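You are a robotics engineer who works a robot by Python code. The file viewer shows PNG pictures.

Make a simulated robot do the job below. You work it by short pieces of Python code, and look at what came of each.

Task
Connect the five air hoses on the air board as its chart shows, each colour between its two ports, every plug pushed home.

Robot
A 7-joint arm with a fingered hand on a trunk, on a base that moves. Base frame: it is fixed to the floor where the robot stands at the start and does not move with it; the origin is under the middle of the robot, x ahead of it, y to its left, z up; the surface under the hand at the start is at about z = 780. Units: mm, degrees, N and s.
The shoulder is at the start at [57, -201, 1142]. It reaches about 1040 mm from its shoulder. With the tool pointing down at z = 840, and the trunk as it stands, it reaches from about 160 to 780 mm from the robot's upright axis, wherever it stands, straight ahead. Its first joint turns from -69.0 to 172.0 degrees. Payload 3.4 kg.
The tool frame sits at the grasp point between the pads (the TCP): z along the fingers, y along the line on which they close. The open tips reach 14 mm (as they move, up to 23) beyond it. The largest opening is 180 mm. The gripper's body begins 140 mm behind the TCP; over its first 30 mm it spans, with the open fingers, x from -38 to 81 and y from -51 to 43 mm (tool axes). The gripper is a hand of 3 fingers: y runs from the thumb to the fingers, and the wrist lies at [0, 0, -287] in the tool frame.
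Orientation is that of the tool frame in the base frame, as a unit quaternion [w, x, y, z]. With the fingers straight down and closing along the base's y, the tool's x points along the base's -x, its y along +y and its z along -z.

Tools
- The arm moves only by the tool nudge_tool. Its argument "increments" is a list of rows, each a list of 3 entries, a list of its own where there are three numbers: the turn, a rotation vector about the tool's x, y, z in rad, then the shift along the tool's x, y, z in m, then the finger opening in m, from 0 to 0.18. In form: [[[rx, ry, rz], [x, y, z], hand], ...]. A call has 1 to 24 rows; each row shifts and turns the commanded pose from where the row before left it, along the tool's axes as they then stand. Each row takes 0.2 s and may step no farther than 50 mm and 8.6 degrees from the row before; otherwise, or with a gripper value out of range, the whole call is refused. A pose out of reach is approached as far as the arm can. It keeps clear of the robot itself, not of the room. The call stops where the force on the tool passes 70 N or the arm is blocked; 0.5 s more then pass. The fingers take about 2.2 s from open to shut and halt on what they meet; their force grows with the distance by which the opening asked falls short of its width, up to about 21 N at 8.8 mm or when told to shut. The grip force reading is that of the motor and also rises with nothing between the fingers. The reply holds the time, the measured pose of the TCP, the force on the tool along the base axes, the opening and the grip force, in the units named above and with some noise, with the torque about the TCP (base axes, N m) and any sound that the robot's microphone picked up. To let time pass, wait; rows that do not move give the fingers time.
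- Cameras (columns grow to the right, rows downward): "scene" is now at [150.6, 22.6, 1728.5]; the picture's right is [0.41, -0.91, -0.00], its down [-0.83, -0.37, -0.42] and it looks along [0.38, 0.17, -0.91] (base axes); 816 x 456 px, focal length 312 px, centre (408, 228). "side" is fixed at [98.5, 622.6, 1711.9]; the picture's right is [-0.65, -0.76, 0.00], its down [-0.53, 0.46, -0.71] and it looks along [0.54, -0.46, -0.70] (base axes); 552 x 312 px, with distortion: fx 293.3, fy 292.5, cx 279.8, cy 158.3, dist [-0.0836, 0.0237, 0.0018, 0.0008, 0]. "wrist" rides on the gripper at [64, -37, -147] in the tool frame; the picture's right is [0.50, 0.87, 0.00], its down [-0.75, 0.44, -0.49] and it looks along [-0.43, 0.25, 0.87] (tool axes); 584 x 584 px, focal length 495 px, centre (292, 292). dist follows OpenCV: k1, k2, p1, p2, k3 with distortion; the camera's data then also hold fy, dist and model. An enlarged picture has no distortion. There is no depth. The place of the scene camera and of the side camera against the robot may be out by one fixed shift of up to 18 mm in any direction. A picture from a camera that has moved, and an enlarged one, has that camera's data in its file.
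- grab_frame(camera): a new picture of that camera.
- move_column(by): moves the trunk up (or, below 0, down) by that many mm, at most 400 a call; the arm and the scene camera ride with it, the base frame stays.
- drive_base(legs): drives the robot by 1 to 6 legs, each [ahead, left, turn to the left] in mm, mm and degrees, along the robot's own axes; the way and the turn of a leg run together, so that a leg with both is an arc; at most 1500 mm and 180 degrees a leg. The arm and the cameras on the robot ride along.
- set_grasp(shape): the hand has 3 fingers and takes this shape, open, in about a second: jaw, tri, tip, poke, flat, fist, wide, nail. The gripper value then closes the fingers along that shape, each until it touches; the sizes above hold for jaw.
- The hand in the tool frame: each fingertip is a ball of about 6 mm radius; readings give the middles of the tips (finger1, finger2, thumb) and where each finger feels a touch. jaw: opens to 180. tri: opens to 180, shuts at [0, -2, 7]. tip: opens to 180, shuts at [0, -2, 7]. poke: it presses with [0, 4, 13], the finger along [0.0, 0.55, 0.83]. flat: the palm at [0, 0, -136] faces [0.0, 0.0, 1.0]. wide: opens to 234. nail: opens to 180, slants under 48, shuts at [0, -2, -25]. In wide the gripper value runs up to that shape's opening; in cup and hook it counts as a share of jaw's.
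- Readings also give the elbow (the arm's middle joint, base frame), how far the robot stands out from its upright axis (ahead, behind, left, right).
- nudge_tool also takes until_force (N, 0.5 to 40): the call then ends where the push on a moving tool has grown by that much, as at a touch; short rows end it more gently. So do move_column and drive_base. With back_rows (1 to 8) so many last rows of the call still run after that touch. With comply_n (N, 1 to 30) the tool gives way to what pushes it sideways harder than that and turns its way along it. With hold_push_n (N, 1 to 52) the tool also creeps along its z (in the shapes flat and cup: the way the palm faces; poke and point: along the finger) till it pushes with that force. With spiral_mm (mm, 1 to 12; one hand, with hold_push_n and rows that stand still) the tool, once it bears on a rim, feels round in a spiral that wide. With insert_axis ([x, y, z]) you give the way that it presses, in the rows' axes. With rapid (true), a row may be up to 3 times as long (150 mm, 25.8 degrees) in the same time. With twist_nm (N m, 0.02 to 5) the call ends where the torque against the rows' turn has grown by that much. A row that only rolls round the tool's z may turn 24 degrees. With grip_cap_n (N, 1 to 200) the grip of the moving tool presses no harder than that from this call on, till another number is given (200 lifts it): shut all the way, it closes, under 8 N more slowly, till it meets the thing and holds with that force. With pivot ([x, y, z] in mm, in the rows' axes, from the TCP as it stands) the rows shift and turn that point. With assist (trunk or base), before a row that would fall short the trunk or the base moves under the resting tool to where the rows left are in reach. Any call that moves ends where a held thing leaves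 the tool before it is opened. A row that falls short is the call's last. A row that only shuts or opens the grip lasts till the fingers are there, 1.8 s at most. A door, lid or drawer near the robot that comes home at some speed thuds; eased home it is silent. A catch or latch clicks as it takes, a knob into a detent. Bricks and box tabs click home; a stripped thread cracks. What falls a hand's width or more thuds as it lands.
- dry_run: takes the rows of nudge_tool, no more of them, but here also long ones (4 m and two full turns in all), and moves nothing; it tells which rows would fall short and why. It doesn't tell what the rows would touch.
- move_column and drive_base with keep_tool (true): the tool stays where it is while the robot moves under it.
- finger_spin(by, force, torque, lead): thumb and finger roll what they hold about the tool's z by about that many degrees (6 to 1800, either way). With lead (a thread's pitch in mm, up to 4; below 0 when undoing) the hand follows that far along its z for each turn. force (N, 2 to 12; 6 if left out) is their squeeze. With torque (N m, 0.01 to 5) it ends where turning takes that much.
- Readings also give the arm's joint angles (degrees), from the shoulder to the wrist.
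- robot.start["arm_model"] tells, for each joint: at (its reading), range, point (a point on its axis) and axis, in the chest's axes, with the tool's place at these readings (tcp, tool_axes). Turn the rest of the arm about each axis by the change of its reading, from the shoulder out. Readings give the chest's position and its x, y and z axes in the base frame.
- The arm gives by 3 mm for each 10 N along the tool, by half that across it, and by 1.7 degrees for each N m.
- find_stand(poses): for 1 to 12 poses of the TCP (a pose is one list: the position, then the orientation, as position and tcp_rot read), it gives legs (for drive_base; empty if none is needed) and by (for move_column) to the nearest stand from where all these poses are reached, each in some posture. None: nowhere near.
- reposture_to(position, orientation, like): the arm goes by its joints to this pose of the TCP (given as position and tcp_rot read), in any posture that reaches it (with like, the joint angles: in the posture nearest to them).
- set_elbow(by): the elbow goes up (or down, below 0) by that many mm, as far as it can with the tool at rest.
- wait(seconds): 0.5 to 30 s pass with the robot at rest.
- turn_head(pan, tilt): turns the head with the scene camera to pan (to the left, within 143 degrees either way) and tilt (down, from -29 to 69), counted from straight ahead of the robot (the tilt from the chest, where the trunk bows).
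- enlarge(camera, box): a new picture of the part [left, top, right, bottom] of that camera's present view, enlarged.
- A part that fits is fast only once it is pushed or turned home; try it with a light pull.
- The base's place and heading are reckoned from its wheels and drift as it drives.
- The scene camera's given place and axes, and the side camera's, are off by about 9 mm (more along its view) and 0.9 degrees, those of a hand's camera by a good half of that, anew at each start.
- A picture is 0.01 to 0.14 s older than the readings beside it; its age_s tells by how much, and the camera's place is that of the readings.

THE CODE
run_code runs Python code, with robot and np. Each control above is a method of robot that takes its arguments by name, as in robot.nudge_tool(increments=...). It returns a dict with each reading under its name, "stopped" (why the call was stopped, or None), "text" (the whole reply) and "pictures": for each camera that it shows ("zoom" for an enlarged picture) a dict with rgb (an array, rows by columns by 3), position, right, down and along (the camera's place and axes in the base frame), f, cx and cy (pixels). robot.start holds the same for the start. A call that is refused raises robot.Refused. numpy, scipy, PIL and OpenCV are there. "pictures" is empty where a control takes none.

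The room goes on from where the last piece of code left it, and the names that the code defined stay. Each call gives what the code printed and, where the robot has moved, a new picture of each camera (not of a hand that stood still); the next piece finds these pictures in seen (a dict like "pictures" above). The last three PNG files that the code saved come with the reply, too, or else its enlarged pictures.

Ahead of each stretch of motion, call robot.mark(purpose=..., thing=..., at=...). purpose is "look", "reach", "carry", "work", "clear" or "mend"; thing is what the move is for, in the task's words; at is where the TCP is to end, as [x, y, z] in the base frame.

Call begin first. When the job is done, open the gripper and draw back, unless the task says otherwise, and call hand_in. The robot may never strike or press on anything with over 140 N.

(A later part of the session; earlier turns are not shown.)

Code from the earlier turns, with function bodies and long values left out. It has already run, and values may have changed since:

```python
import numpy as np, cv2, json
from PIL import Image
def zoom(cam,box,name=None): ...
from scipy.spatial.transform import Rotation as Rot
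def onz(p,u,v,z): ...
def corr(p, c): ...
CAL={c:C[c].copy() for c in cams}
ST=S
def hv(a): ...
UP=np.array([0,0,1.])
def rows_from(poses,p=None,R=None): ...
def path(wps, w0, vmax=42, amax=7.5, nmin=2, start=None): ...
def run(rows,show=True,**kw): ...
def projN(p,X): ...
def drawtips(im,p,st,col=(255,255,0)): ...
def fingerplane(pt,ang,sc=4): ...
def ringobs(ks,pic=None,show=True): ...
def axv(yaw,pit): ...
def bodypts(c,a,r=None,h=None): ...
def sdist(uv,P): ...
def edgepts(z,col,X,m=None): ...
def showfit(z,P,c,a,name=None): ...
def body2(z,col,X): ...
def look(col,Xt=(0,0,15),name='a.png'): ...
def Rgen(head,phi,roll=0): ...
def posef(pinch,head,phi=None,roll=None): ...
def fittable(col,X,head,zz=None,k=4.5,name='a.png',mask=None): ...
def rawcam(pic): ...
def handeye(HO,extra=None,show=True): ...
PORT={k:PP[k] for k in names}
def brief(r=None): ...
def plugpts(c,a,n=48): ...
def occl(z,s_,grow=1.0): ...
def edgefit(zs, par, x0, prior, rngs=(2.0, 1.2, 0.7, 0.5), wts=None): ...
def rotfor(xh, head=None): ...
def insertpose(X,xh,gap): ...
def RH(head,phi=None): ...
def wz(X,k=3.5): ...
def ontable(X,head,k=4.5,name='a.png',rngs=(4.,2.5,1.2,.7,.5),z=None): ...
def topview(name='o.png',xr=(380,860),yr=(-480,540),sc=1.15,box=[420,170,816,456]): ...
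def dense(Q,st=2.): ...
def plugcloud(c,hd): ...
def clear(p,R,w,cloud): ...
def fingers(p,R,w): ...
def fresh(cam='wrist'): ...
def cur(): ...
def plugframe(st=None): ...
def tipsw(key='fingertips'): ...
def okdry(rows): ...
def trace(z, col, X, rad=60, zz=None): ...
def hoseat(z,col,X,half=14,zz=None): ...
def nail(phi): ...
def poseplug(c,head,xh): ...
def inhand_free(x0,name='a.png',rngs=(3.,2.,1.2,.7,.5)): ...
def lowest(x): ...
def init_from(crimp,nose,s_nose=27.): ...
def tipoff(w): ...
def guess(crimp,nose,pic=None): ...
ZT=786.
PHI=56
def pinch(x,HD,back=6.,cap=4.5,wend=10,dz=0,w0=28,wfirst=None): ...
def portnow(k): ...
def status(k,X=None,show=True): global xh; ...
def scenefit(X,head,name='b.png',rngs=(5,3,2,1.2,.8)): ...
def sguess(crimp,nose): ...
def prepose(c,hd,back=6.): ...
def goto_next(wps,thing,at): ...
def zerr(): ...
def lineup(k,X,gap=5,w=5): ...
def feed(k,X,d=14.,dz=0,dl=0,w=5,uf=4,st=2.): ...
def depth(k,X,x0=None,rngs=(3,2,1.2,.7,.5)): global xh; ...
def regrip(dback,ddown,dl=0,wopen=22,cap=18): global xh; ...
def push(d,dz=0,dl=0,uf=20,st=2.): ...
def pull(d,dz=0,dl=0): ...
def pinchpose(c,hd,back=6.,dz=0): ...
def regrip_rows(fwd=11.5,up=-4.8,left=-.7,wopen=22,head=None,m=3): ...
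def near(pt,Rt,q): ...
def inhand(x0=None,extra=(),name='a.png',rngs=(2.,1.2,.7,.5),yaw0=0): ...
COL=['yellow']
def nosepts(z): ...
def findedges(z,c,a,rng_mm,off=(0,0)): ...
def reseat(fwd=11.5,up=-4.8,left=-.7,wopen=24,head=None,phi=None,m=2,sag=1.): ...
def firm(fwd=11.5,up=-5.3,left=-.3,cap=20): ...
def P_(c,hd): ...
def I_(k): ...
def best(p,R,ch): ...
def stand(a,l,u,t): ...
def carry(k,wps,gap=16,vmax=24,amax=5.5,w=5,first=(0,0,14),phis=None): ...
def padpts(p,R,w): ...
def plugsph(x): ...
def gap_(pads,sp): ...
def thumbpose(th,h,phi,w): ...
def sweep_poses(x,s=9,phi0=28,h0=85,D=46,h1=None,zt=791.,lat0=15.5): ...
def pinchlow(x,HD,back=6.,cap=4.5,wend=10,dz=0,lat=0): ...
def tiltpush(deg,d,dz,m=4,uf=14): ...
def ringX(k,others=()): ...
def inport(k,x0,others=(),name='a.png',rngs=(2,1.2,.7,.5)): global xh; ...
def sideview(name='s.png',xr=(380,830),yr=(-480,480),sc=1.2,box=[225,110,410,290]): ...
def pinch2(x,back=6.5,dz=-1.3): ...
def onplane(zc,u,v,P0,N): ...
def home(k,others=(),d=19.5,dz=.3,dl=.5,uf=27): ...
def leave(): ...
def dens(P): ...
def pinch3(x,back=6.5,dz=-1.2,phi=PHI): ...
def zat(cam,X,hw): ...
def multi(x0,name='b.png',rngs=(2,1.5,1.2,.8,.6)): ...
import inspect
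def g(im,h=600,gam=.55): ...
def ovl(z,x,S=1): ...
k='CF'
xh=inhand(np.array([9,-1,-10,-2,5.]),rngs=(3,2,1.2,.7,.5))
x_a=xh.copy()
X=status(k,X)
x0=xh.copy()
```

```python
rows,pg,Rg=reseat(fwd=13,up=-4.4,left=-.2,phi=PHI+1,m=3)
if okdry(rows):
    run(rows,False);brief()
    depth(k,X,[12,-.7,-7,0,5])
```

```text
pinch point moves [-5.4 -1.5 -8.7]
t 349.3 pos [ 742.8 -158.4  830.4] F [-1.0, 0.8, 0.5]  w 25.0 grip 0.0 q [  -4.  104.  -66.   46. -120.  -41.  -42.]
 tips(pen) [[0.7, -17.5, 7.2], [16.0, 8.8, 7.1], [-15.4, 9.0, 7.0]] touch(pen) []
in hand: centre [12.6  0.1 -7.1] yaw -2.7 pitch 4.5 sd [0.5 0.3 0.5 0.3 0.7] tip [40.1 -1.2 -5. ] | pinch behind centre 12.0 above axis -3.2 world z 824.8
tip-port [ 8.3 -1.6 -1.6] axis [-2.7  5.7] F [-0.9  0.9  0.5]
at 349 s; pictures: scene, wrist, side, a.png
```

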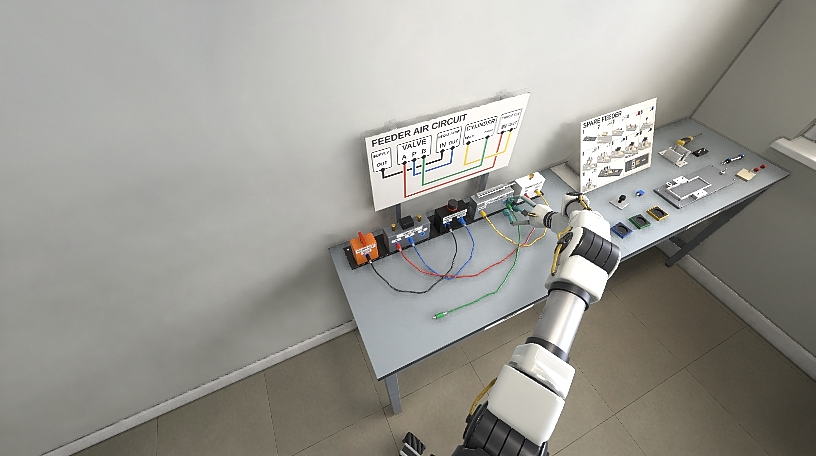

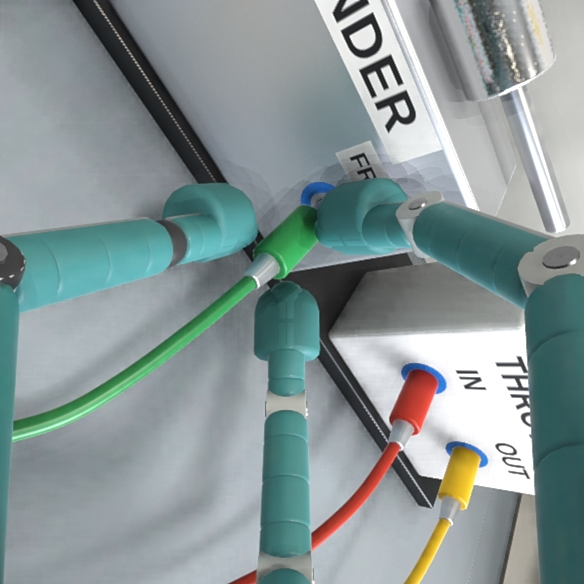

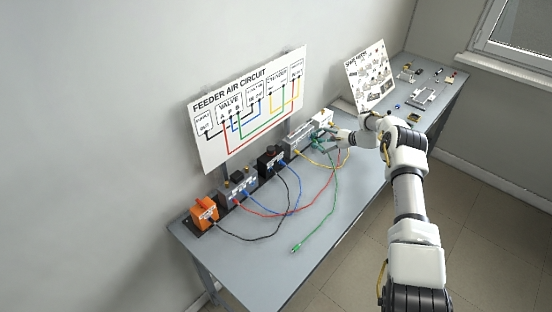

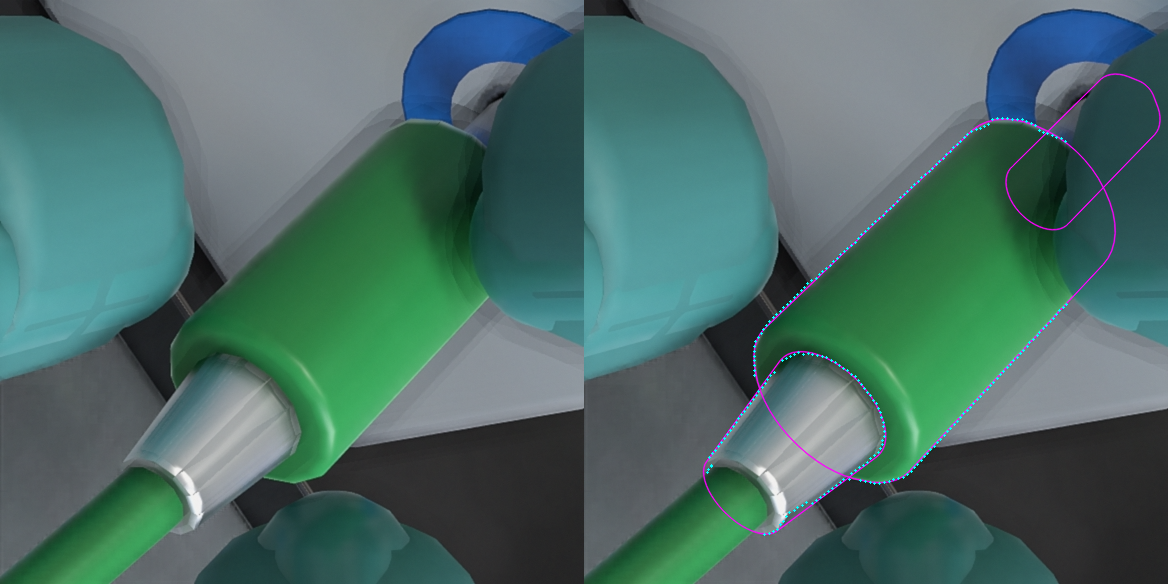

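```python
firm(fwd=12.2,up=-5.9,left=0.)
Image.fromarray(zoom('wrist',[218,180,338,300])['rgb']).save('a.png')
```

```text
shift [ 0.4  0.1 -1.2]
t 350.8 pos [ 742.1 -159.   833. ] F [-0.6, -0.7, 3.9] [-0.1, -0.2, 0.38] w 13.0 grip 15.4 q [  -4.  104.  -66.   46. -120.  -41.  -42.]
 tips(pen) [[0.5, -15.8, 6.1], [7.9, 1.8, 5.7], [-8.9, 4.9, 6.1]] touch(pen) [[-0.6, -14.0, 10.3], [5.0, 0.8, 6.0], [-6.5, 2.0, 4.8]]
at 351 s; pictures: scene, wrist, side, a.png
```

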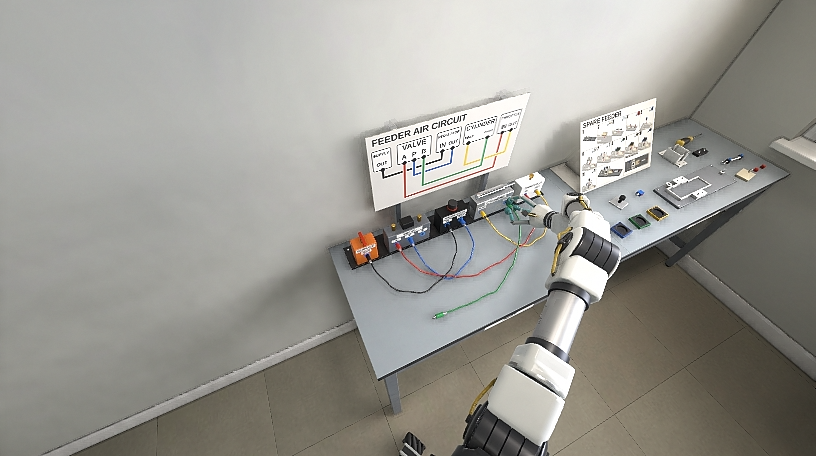

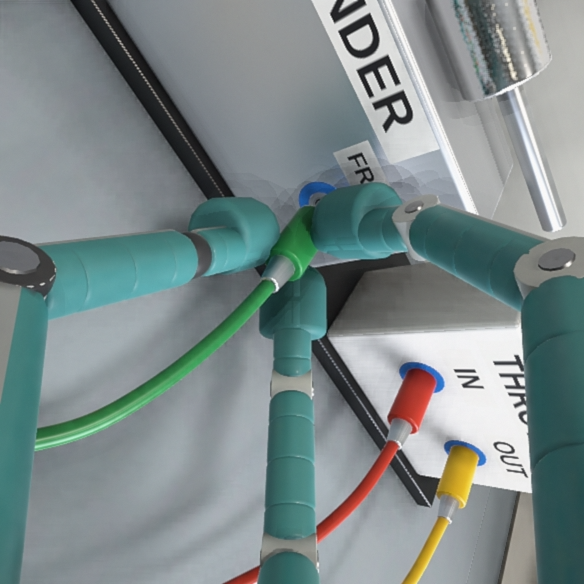

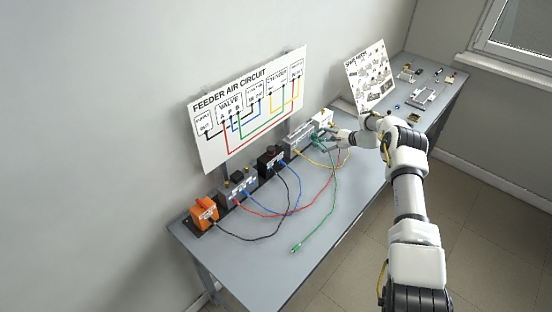

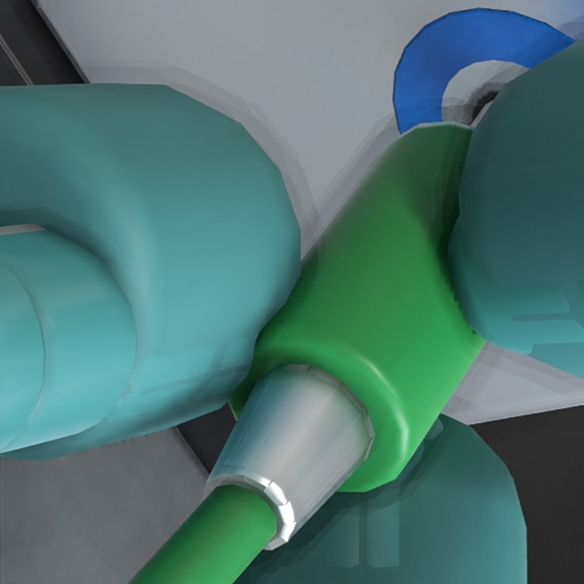

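```python
x_b=xh.copy()
depth(k,X,[11,-.3,-4.5,2,-3])
print(ST['text'][:700])
```

```text
in hand: centre [11.2 -0.3 -2.7] yaw -0.7 pitch -5.4 sd [1.  0.5 0.9 0.6 0.8] tip [38.7 -0.6 -5.3] | pinch behind centre 7.8 above axis -4.1 world z 830.2
tip-port [ 6.4 -0.7 -0.9] axis [-0.8 -3.9] F [-0.1 -0.2  0.4]
clock: 350.8
position: [742.1, -159.0, 833.0]
tcp_rot: [0.095, 0.831, 0.281, 0.47]
contact_force: [-0.6, -0.7, 3.9]
mean force: [-0.1, -0.2, 0.38]
wrist_torque: [0.0, -0.12, -0.02]
grip_width: 13.0
grasp_force: 15.4
shape: jaw
fingertips: [[13.4, 8.3, 6.1], [-5.5, 5.9, 5.7], [0.2, -10.2, 6.1]]
touch: [[12.4, 6.5, 10.3], [-3.2, 3.9, 6.0], [1.5, -6.6, 4.8]]
joint angles: [-3.5, 104.0, -65.9, 46.1, -120.3, -41.1, -42.0]
elbow: [301.1, 27.6, 1204.2]
joints allow a turn about the tool's z of: [210.0, -140.0]
trunk travel left (down, up): [-251.0, 291.0]
robot x, y, heading: [-94.9, 459.7, 34.5]
stands out: [362.0, 276.0, 257.0, 1013.0]
chest position: [-60.5, 473.4, 1145.8]
chest axes: [[0.8167,
at 351 s; pictures: a.png
```

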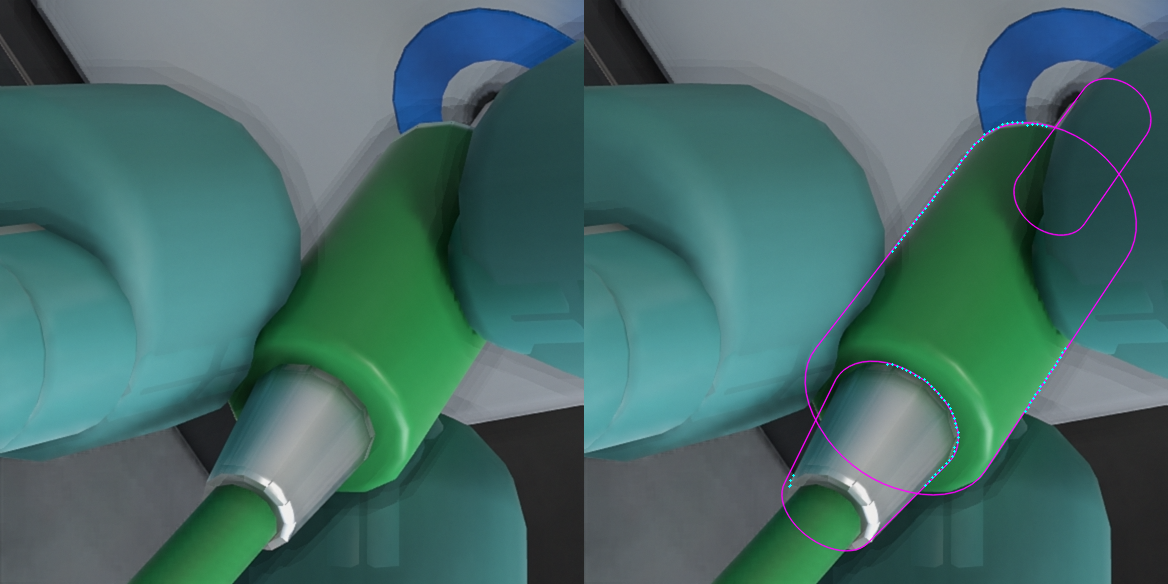

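```python
print(home(k,d=19.5,dz=-.4,dl=.5));print(ST['text'][:330])
```

```text
t 353.4 pos [ 754.3 -157.3  831.7] F [-18.2, -1.8, 6.2]  w 14.8 grip 19.7 q [  -7.  102.  -59.   42. -127.  -40.  -38.]
 tips(pen) [[0.0, -13.5, 4.7], [6.7, 6.0, 5.2], [-9.4, 5.5, 5.7]] touch(pen) [[-1.6, -12.5, 10.7], [3.9, 4.0, 5.0], [-6.8, 3.6, 4.9]]
 >> heard: snap
moved [12.7 -0.1 -0.7]
torque [   9.8 -233.2   20. ]
t 354.9 pos [ 754.2 -156.1  831.5] F [7.1, -0.8, 0.3] [6.73, -0.91, 1.4] w 13.8 grip 19.6 q [  -4.  103.  -63.   45. -122.  -40.  -41.]
 tips(pen) [[1.4, -14.6, 6.2], [7.3, 2.8, 7.3], [-8.5, 4.1, 6.2]] touch(pen) [[0.6, -12.4, 10.2], [6.1, 1.2, 5.7], [-5.8, 2.5, 5.1]]
moved [-3.9 -0.2  0.7] F [ 6.6 -1.8  1.4]
True
clock: 354.9
position: [754.2, -156.1, 831.5]
tcp_rot: [0.096, 0.831, 0.279, 0.472]
contact_force: [7.1, -0.8, 0.3]
mean force: [6.73, -0.91, 1.4]
wrist_torque: [0.06, -0.15, -0.06]
grip_width: 13.8
grasp_force: 19.6
shape: jaw
fingertips: [[12.0, 8.5, 6.2], [-6.1, 4.9, 7.3], [0.7, -9.4, 6.2]]
touch: [[10.4, 6.7, 10.2], [-4.1, 4
at 355 s; pictures: scene, wrist, side, a.png
```

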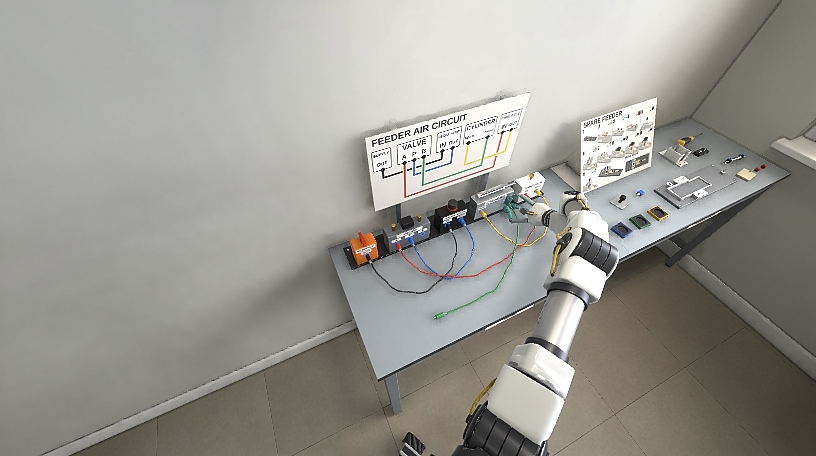

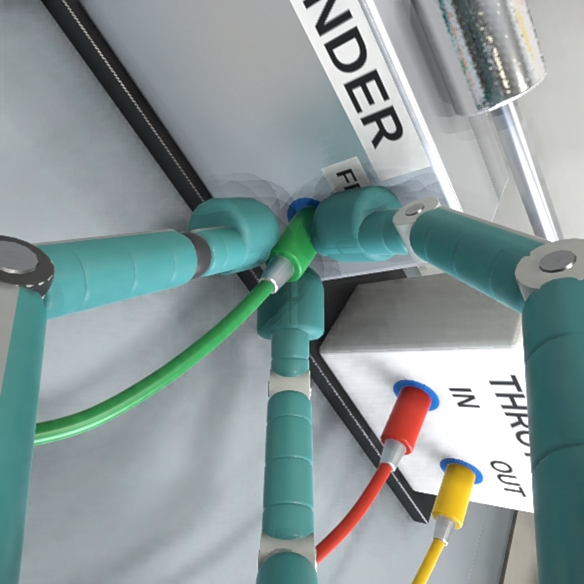

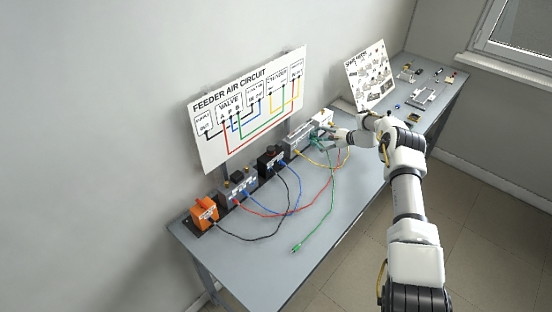

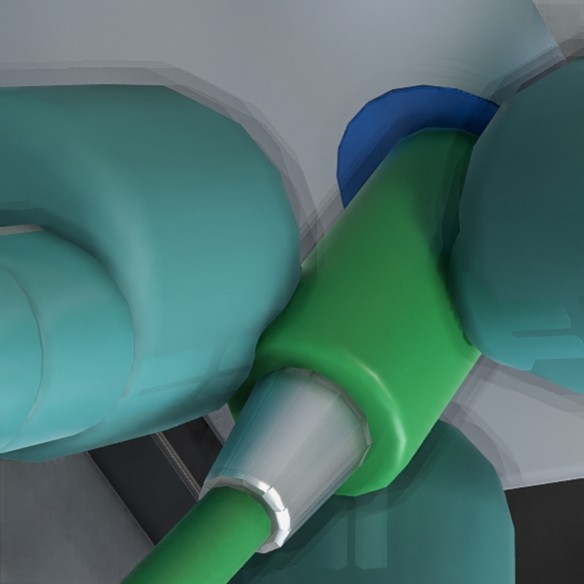

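```python
topview()
zc=corr(fresh('scene'),CAL['scene']);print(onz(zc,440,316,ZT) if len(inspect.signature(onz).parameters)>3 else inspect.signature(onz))
```

```text
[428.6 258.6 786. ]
at 355 s; pictures: o.png
```

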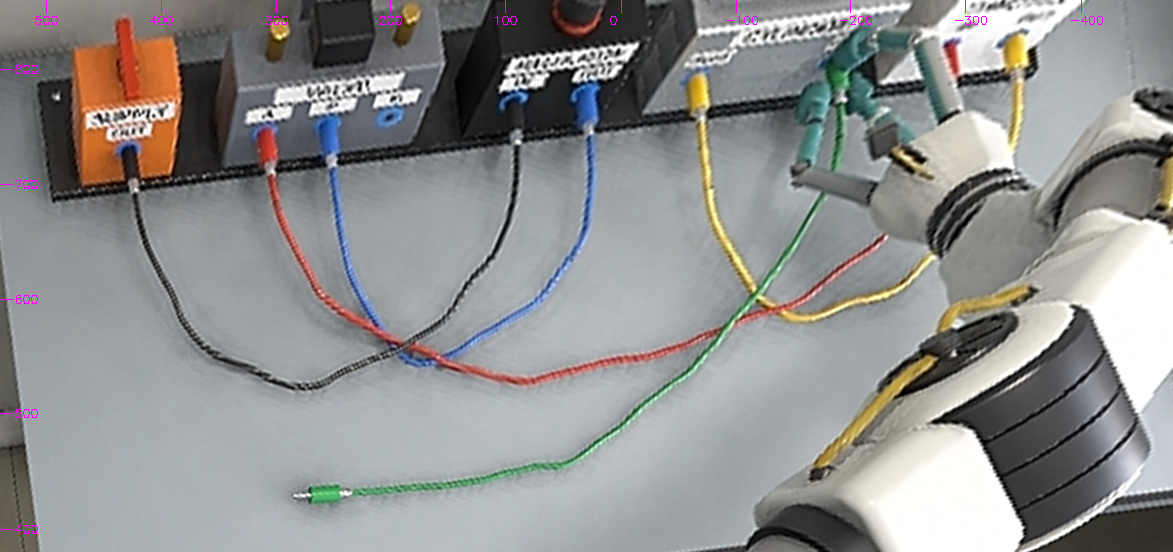

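```python
COL[0]=None
xs=scenefit(np.array([431,258.]),93)
xs[0]+=3
pre,Rg=prepose(xs,xs[3]);print(pre)
pg,Rg2=pinchpose(xs,xs[3],6.5,-1.2)
lv=leave()
for dphi in (0,8):
    wps=[(np.array([690,-120,878.]),RH(18,PHI+dphi/2),28),(np.array([530,90,872.]),RH(62,PHI+dphi),28),(pre,Rg,28)]
    r1=rows_from(lv);r2=path(wps,28,start=lv[-1][:2]);print(dphi,len(r1),len(r2),okdry(r1+r2))
    big=lv+wps+[(pg,Rg2,10),(np.array([455,240,845.]),RH(82),5),(np.array([560,215,895.]),RH(45),5),(np.array([648,203,875.]),RH(12),5),I_('B')+(5,)]
    print(robot.dry_run(increments=rows_from(big))['text'])
```

```text
on bench [429.8 258.8 786.   93.5] sd [0.2 0.2 0.4 0.5]
[434.2 236.2 820.9]
0 3 13 True
every row is in reach
fingertips at the last pose, as now bent (base frame): [[704.0, 211.0, 842.0], [694.0, 204.0, 827.0], [691.0, 219.0, 826.0]]
8 3 13 True
every row is in reach
fingertips at the last pose, as now bent (base frame): [[704.0, 211.0, 842.0], [694.0, 204.0, 827.0], [691.0, 219.0, 827.0]]
at 355 s; pictures: scene, wrist, side, b.png
```

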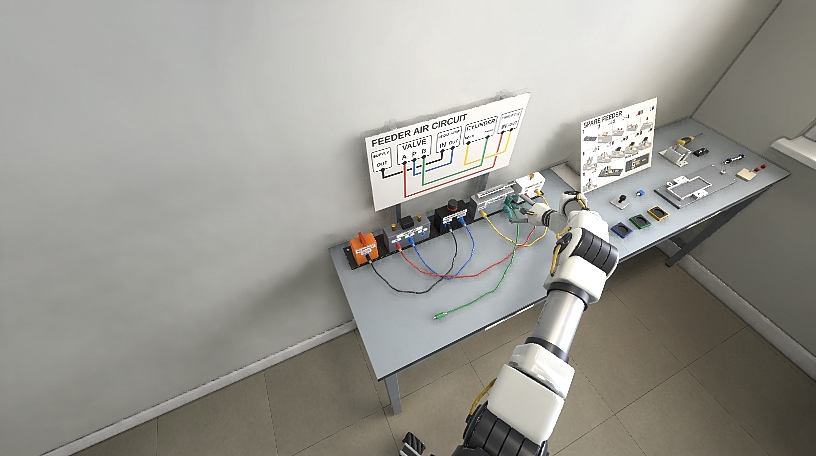

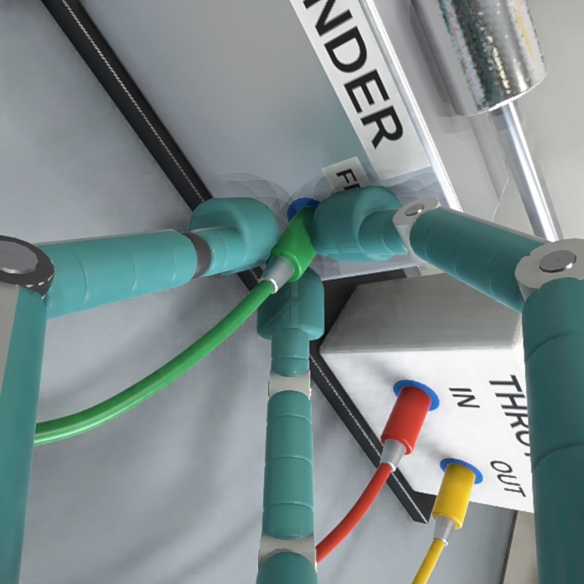

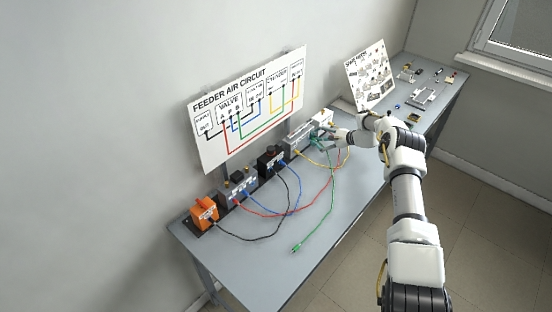

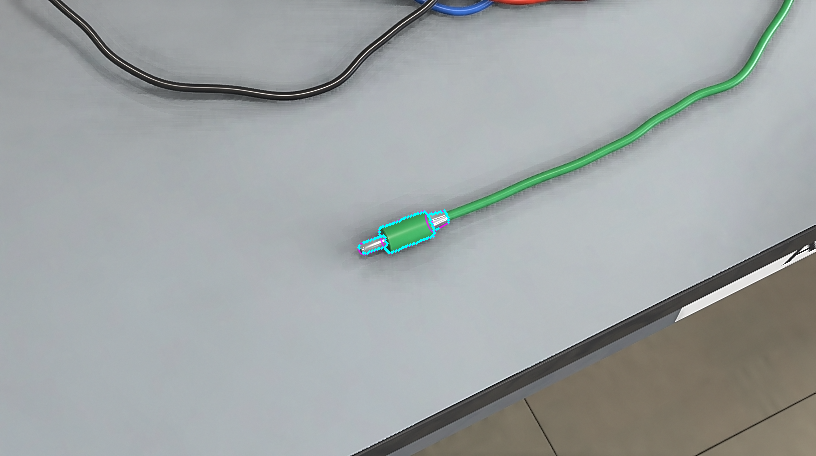

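```python
wps=[(np.array([690,-120,878.]),RH(18,PHI+2),28),(np.array([530,90,872.]),RH(62,PHI+4),28),(pre,Rg,28)]
goto_next(wps,('green hose plug','green hose, other plug'),pg)
xy=ontable(xs[:3],xs[3],rngs=(6,4,2.5,1.2,.7,.5))
```

```text
t 362.2 pos [429.  234.7 820.5] F [-0.6, 0.1, 0.7]  w 28.1 grip 0.0 q [  -9.  122.  -56.   96. -149.  -68.  -90.]
 tips(pen) [[-0.8, -21.0, 8.1], [17.8, 9.5, 7.2], [-19.2, 9.9, 6.5]] touch(pen) []
on bench [433.4 259.  785.7  93.7] sd [0.1 0.3 0.3 0.2]
at 362 s; pictures: scene, wrist, side, a.png
```

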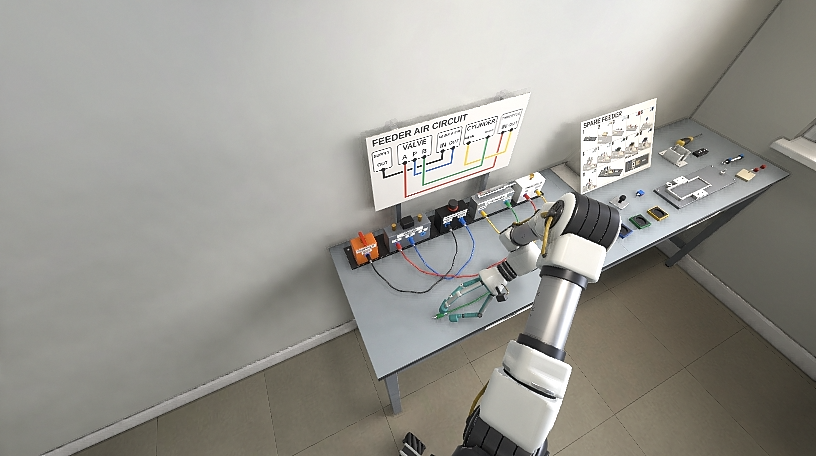

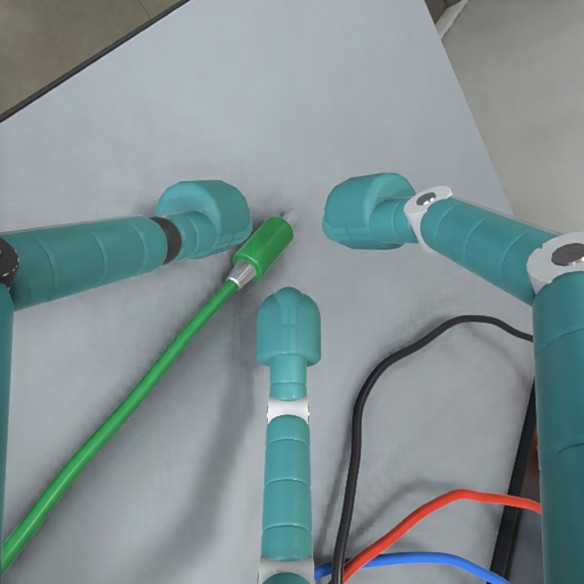

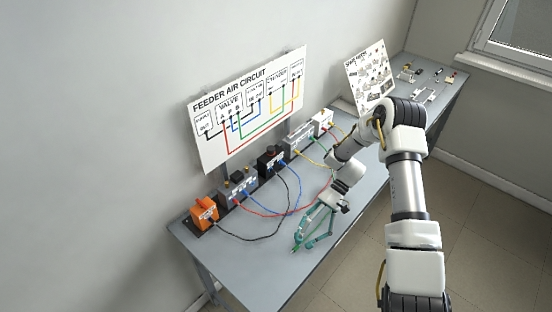

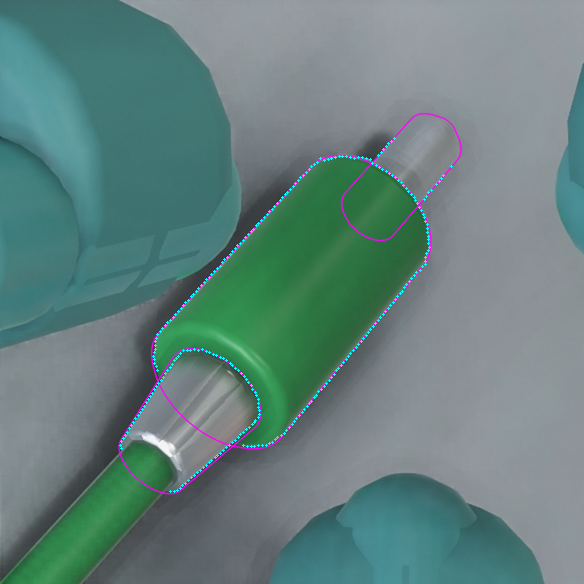

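```python
print(ST['text']);print(cur()[0],pre,np.degrees(Rot.from_matrix(cur()[1].T@Rg).as_rotvec()))
print([j['range'] for j in robot.start['arm_model']['joints']] if 'joints' in robot.start['arm_model'] else robot.start['arm_model'])
pg,Rg2=pinchpose(xy,xy[3],6.5,-1.2)
print(robot.dry_run(increments=rows_from([(pg+9*UP,Rg2,28),(pg,Rg2,20)]))['text'],pg)
```

```text
clock: 362.2
position: [429.0, 234.7, 820.5]
tcp_rot: [-0.251, 0.416, 0.78, 0.394]
contact_force: [-0.6, 0.1, 0.7]
wrist_torque: [0.02, -0.02, 0.0]
grip_width: 28.1
grasp_force: 0.0
shape: jaw
fingertips: [[18.6, 9.8, 8.1], [-17.1, 10.7, 7.2], [1.0, -21.6, 6.5]]
joint angles: [-9.3, 122.1, -56.3, 95.8, -149.2, -67.7, -90.3]
elbow: [314.2, 83.1, 1311.9]
joints allow a turn about the tool's z of: [280.0, -90.0]
trunk travel left (down, up): [-253.0, 290.0]
robot x, y, heading: [-94.9, 459.7, 34.5]
stands out: [336.0, 277.0, 258.0, 755.0]
chest position: [-60.3, 473.4, 1145.9]
chest axes: [[0.8165, 0.5641, -0.1229], [-0.5677, 0.8232, 0.0067], [0.1049, 0.0643, 0.9924]]
head pan, tilt: [-51.9, 52.0]
[428.4 233.9 821.5] [434.2 236.2 820.9] [-0.8 -0.3 -0.1]
{'at': [5.74, 147.09, 24.85, 98.61, -30.49, 94.44, 115.65], 'range': [[-66.0, 170.0], [-23.0, 147.0], [-147.0, 147.0], [2.0, 144.0], [-164.0, 164.0], [-115.0, 115.0], [-172.0, 172.0]], 'point': [[17.3, -121.3, 0.8], [17.2, -196.3, 1.2], [7.3, -258.6, 97.8], [12.3, -392.6, 333.6], [114.1, -359.1, 383.2], [298.9, -195.3, 424.9], [306.0, -195.6, 370.4]], 'axis': [[-0.0005, -1.0, 0.0041], [-0.9948, 0.0001, -0.1022], [-0.0861, -0.5398, 0.8374], [-0.4681, 0.7639, 0.4443], [0.8825, 0.4305, 0.1895], [-0.427, 0.9022, -0.0615], [0.1285, -0.0068, -0.9917]], 'slides': [False, False, False, False, False, False, False], 'tcp': [335.8, -197.2, 140.1], 'tool_axes': [[-0.9917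, 0.0017, -0.1285], [0.0025, 1.0, -0.0065], [0.1285, -0.0068, -0.9917]]}
every row is in reach
fingertips at the last pose, as now bent (base frame): [[433.0, 269.0, 807.0], [452.0, 253.0, 783.0], [416.0, 250.0, 782.0]] [433.9 250.8 796.1]
at 362 s; pictures: scene, wrist, side
```

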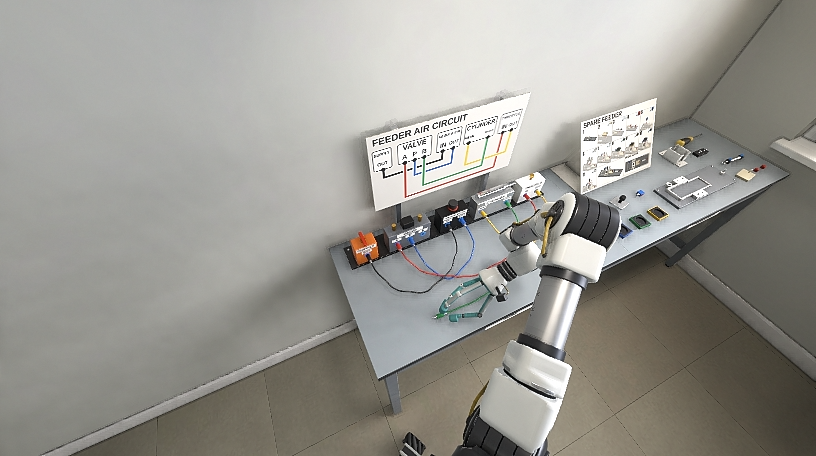

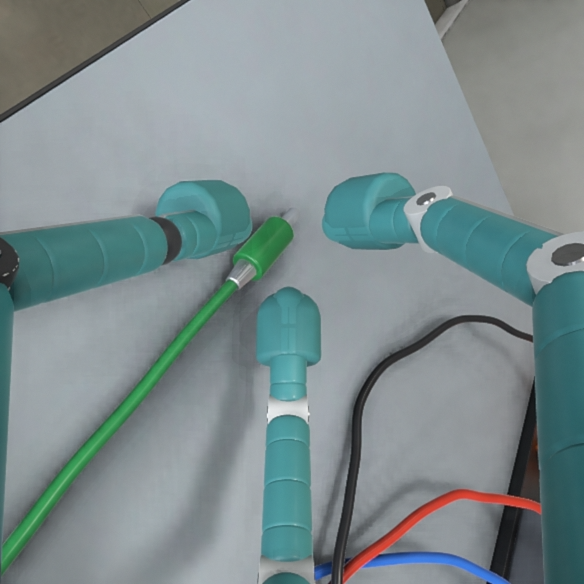

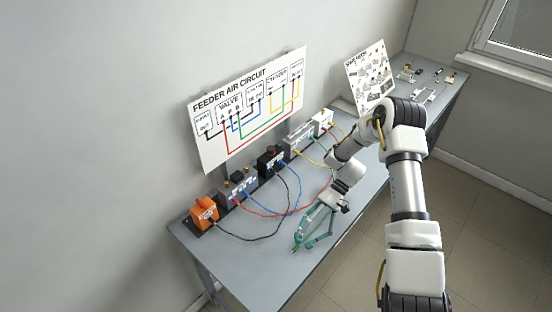

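```python
pinch3(xy,back=6.5,phi=PHI)
xh=inhand(yaw0=0,rngs=(3,2,1.2,.7,.5))
```

```text
t 364.9 pos [434.  250.5 795.7] F [-0.2, -0.8, 3.1] [-0.85, -0.34, 2.69] w 17.9 grip 4.4 q [ -12.  119.  -52.   95. -149.  -64.  -91.]
 tips(pen) [[-0.2, -7.0, 4.8], [10.0, 3.7, 5.6], [-12.6, 6.8, 5.9]] touch(pen) [[0.2, -2.3, 7.4], [5.9, 5.0, 7.4], [-7.6, 7.0, 6.6]]
aim [433.9 250.8 795.1] at [434.4 249.2 795.7] tips z [798.8 789.5 786.8]
in hand: centre [ 7.5  0.5 -9.4] yaw 2.0 pitch -0.8 sd [1.1 0.5 1.2 0.5 1. ] tip [35.1  1.5 -9.8] | pinch behind centre 5.7 above axis 1.8 world z 786.3
at 365 s; pictures: scene, wrist, side, a.png
```

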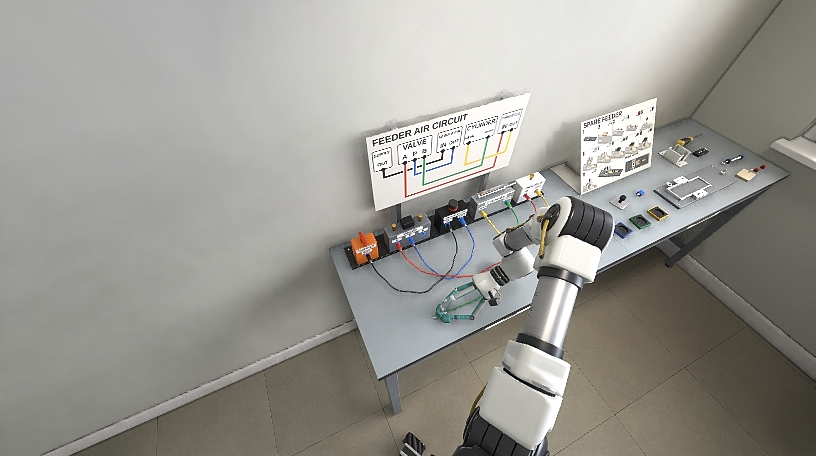

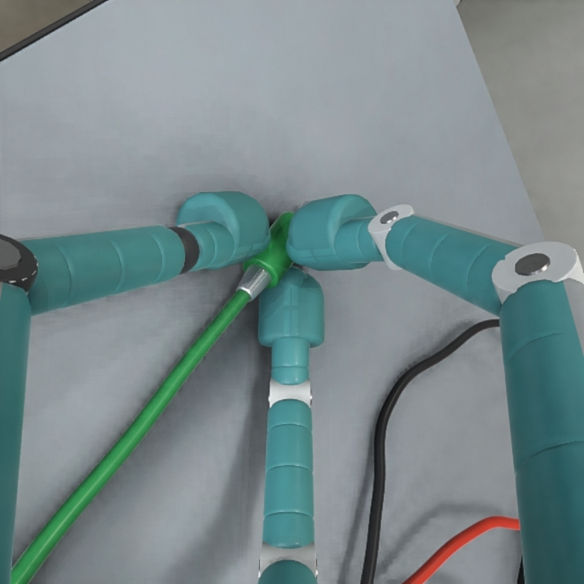

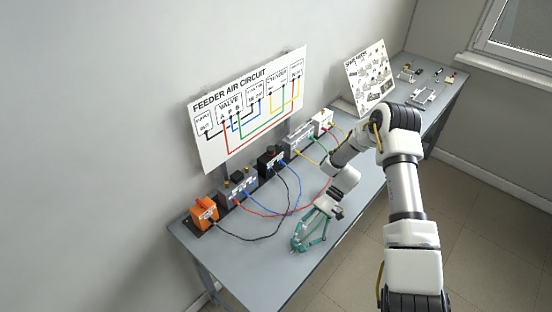

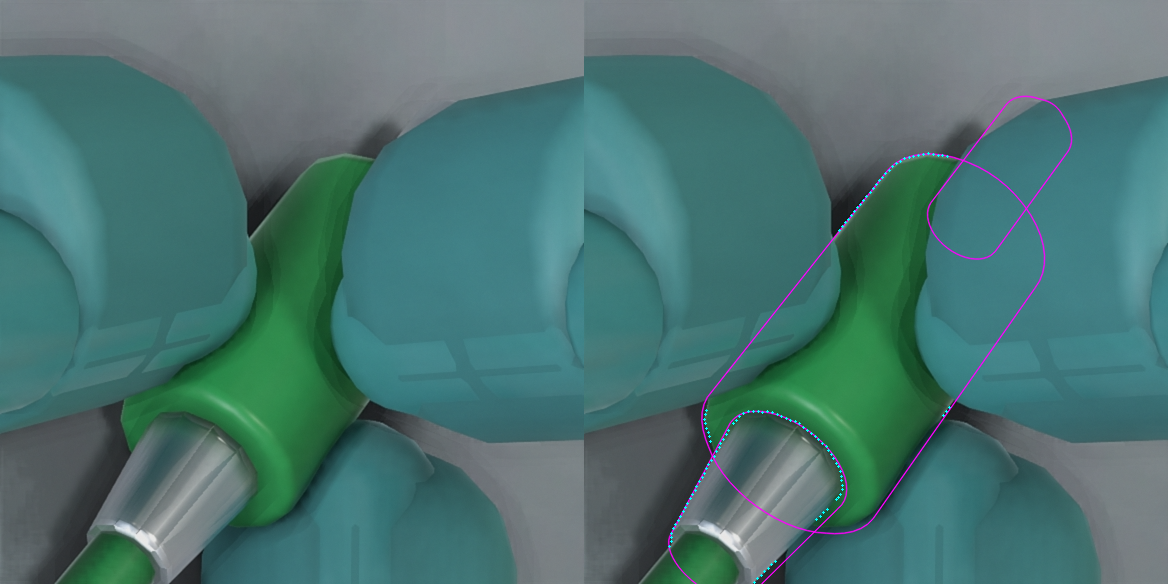

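```python
k='B'
pi,Ri=insertpose(PORT[k],xh,14);print(pi)
robot.mark(purpose='carry',thing='green hose plug to VALVE B',at=[float(a) for a in pi])
ok=carry(k,[((462,230,850),82),((555,203,888),46),((642,203,872),12)],gap=14,first=(1,-3,14))
if ok:
    xh=inhand(np.array([8,0,-10,2,4.]),rngs=(3,2,1.2,.7,.5));X=status(k)
```

```text
[677.9 207.6 837.1]
18
t 369.1 pos [677.5 210.3 838.1] F [-0.1, 0.1, 0.2]  w 15.7 grip 4.8 q [ -11.  124.  -51.  116.  -34.  -42. -131.]
 tips(pen) [[-0.4, -5.7, 5.0], [10.1, 6.1, 6.5], [-11.9, 7.0, 6.9]] touch(pen) [None, [5.9, 7.6, 7.0], [-7.2, 7.2, 6.5]]
in hand: centre [  9.8   0.1 -12.8] yaw 1.7 pitch 3.7 sd [1.  0.5 1.1 0.5 1. ] tip [ 37.3   1.  -11. ] | pinch behind centre 7.6 above axis 4.2 world z 825.1
in hand: centre [ 10.2  -0.1 -13.3] yaw 1.9 pitch 4.0 sd [0.9 0.5 1.  0.5 1. ] tip [ 37.7   0.8 -11.4] | pinch behind centre 8.0 above axis 4.7 world z 824.6
B left,up,radius [-1.57, 1.7, 10.39] inl 0.88 D 202
tip-port(fwd,left,up) [-11.8   2.9  -1.9] (seen) axis [-0.1  5.2] F(fwd,left,up) [-0.1  0.1  0.2]
at 369 s; pictures: scene, wrist, side, a.png
```

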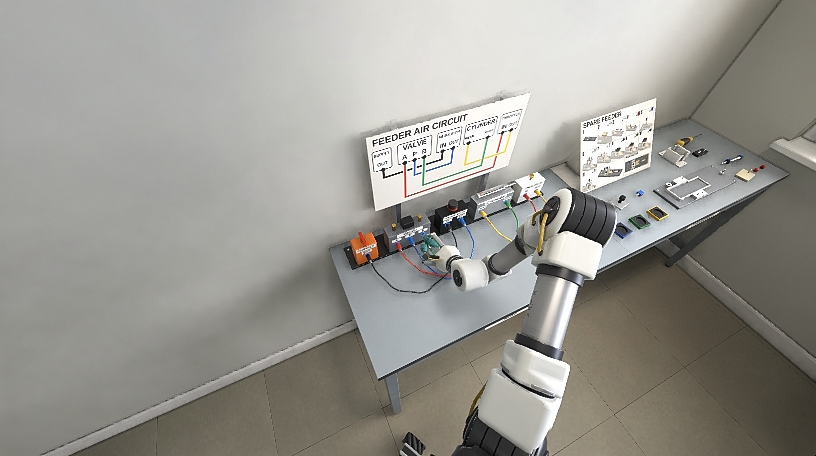

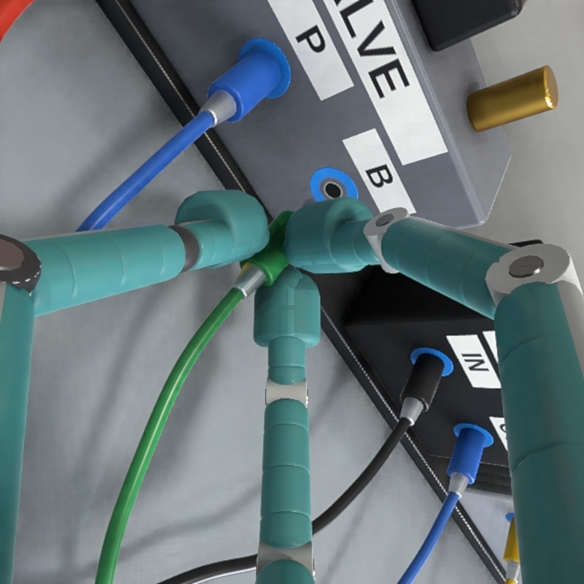

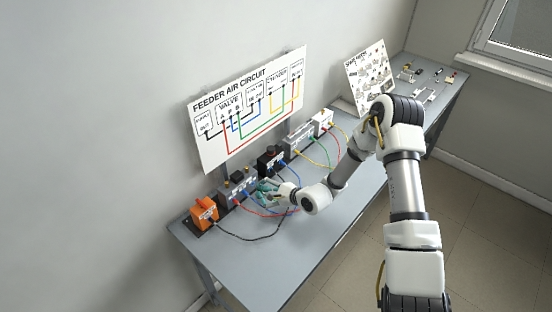

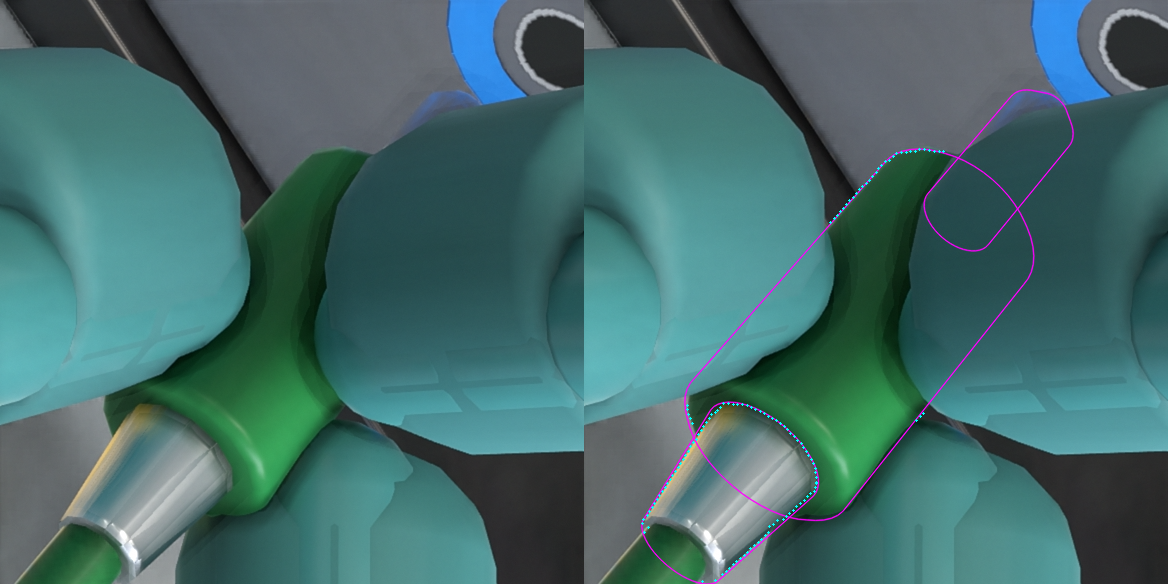

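```python
xh=np.array([9.6,.1,-12.5,1.7,3.7])
robot.mark(purpose='work',thing='green hose plug into VALVE B',at=[float(a) for a in insertpose(X,xh,-14)[0]])
X=lineup(k,X,gap=4)
```

```text
t 370.0 pos [687.7 207.8 843. ] F [0.1, 0.4, -0.1]  w 15.7 grip 4.6 q [  -9.  127.  -50.  113.  -33.  -32. -128.]
 tips(pen) [[-0.4, -5.7, 5.0], [10.1, 6.1, 6.5], [-11.9, 7.0, 6.9]] touch(pen) [[-0.2, -0.6, 8.6], [4.7, 7.4, 6.9], [-7.6, 7.0, 6.9]]
in hand: centre [ 10.3  -0.1 -13. ] yaw 1.8 pitch 5.7 sd [0.9 0.4 1.  0.6 1.1] tip [ 37.7   0.8 -10.3] | pinch behind centre 7.9 above axis 4.6 world z 828.8
B left,up,radius [0.49, 2.68, 10.41] inl 0.88 D 194
tip-port(fwd,left,up) [-3.1 -0.4 -0.4] (seen) axis [0.2 1.9] F(fwd,left,up) [ 0.2  0.4 -0.1]
at 370 s; pictures: scene, wrist, side, a.png
```

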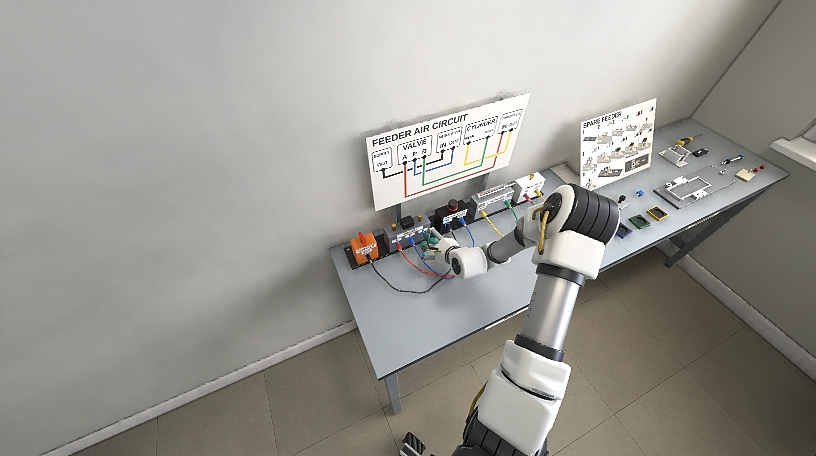

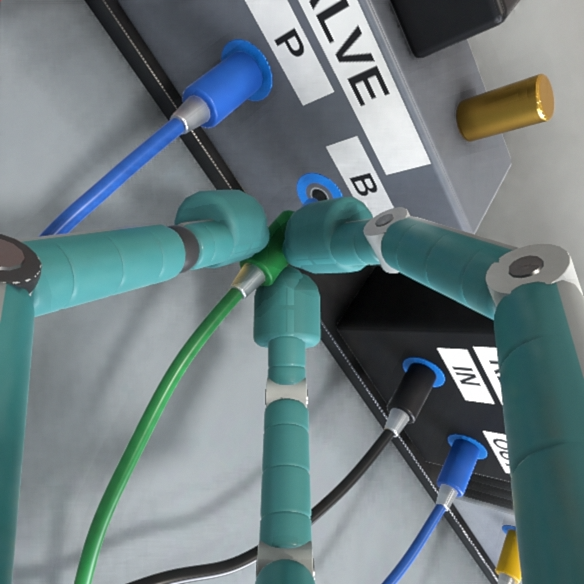

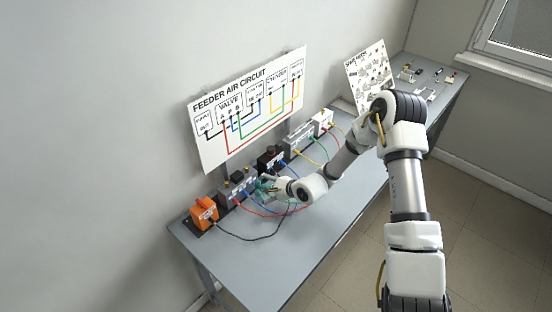

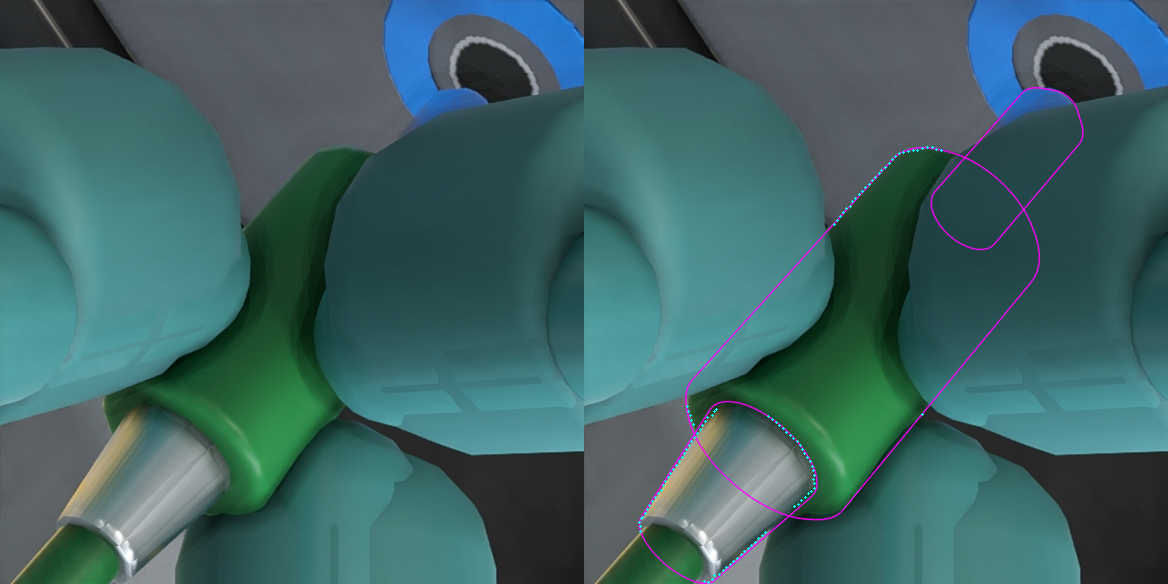

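```python
feed(k,X,12.,dz=-.2,dl=.3,uf=5.5)
x0=xh.copy();x0[0]-=1.5
depth(k,X,x0)
```

```text
t 371.6 pos [698.  208.7 842.8] F [-3.5, 0.9, 0.1]  w 15.6 grip 4.5 q [ -10.  126.  -48.  112.  -33.  -31. -129.]
 tips(pen) [[-0.4, -5.7, 5.0], [8.7, 6.3, 6.8], [-11.9, 7.0, 6.9]] touch(pen) [None, [5.1, 7.4, 7.4], [-8.5, 6.6, 6.6]]
moved [10.  -1.1 -0.8]
in hand: centre [  8.3   0.4 -12.4] yaw 0.7 pitch 1.8 sd [1.1 0.5 1.2 0.5 1.1] tip [ 35.9   0.7 -11.5] | pinch behind centre 6.2 above axis 3.2 world z 828.7
tip-port [ 5.  -1.5 -2.4] axis [-0.8 -2.2] F [-3.4  1.3  0.1]
at 372 s; pictures: scene, wrist, side, a.png
```

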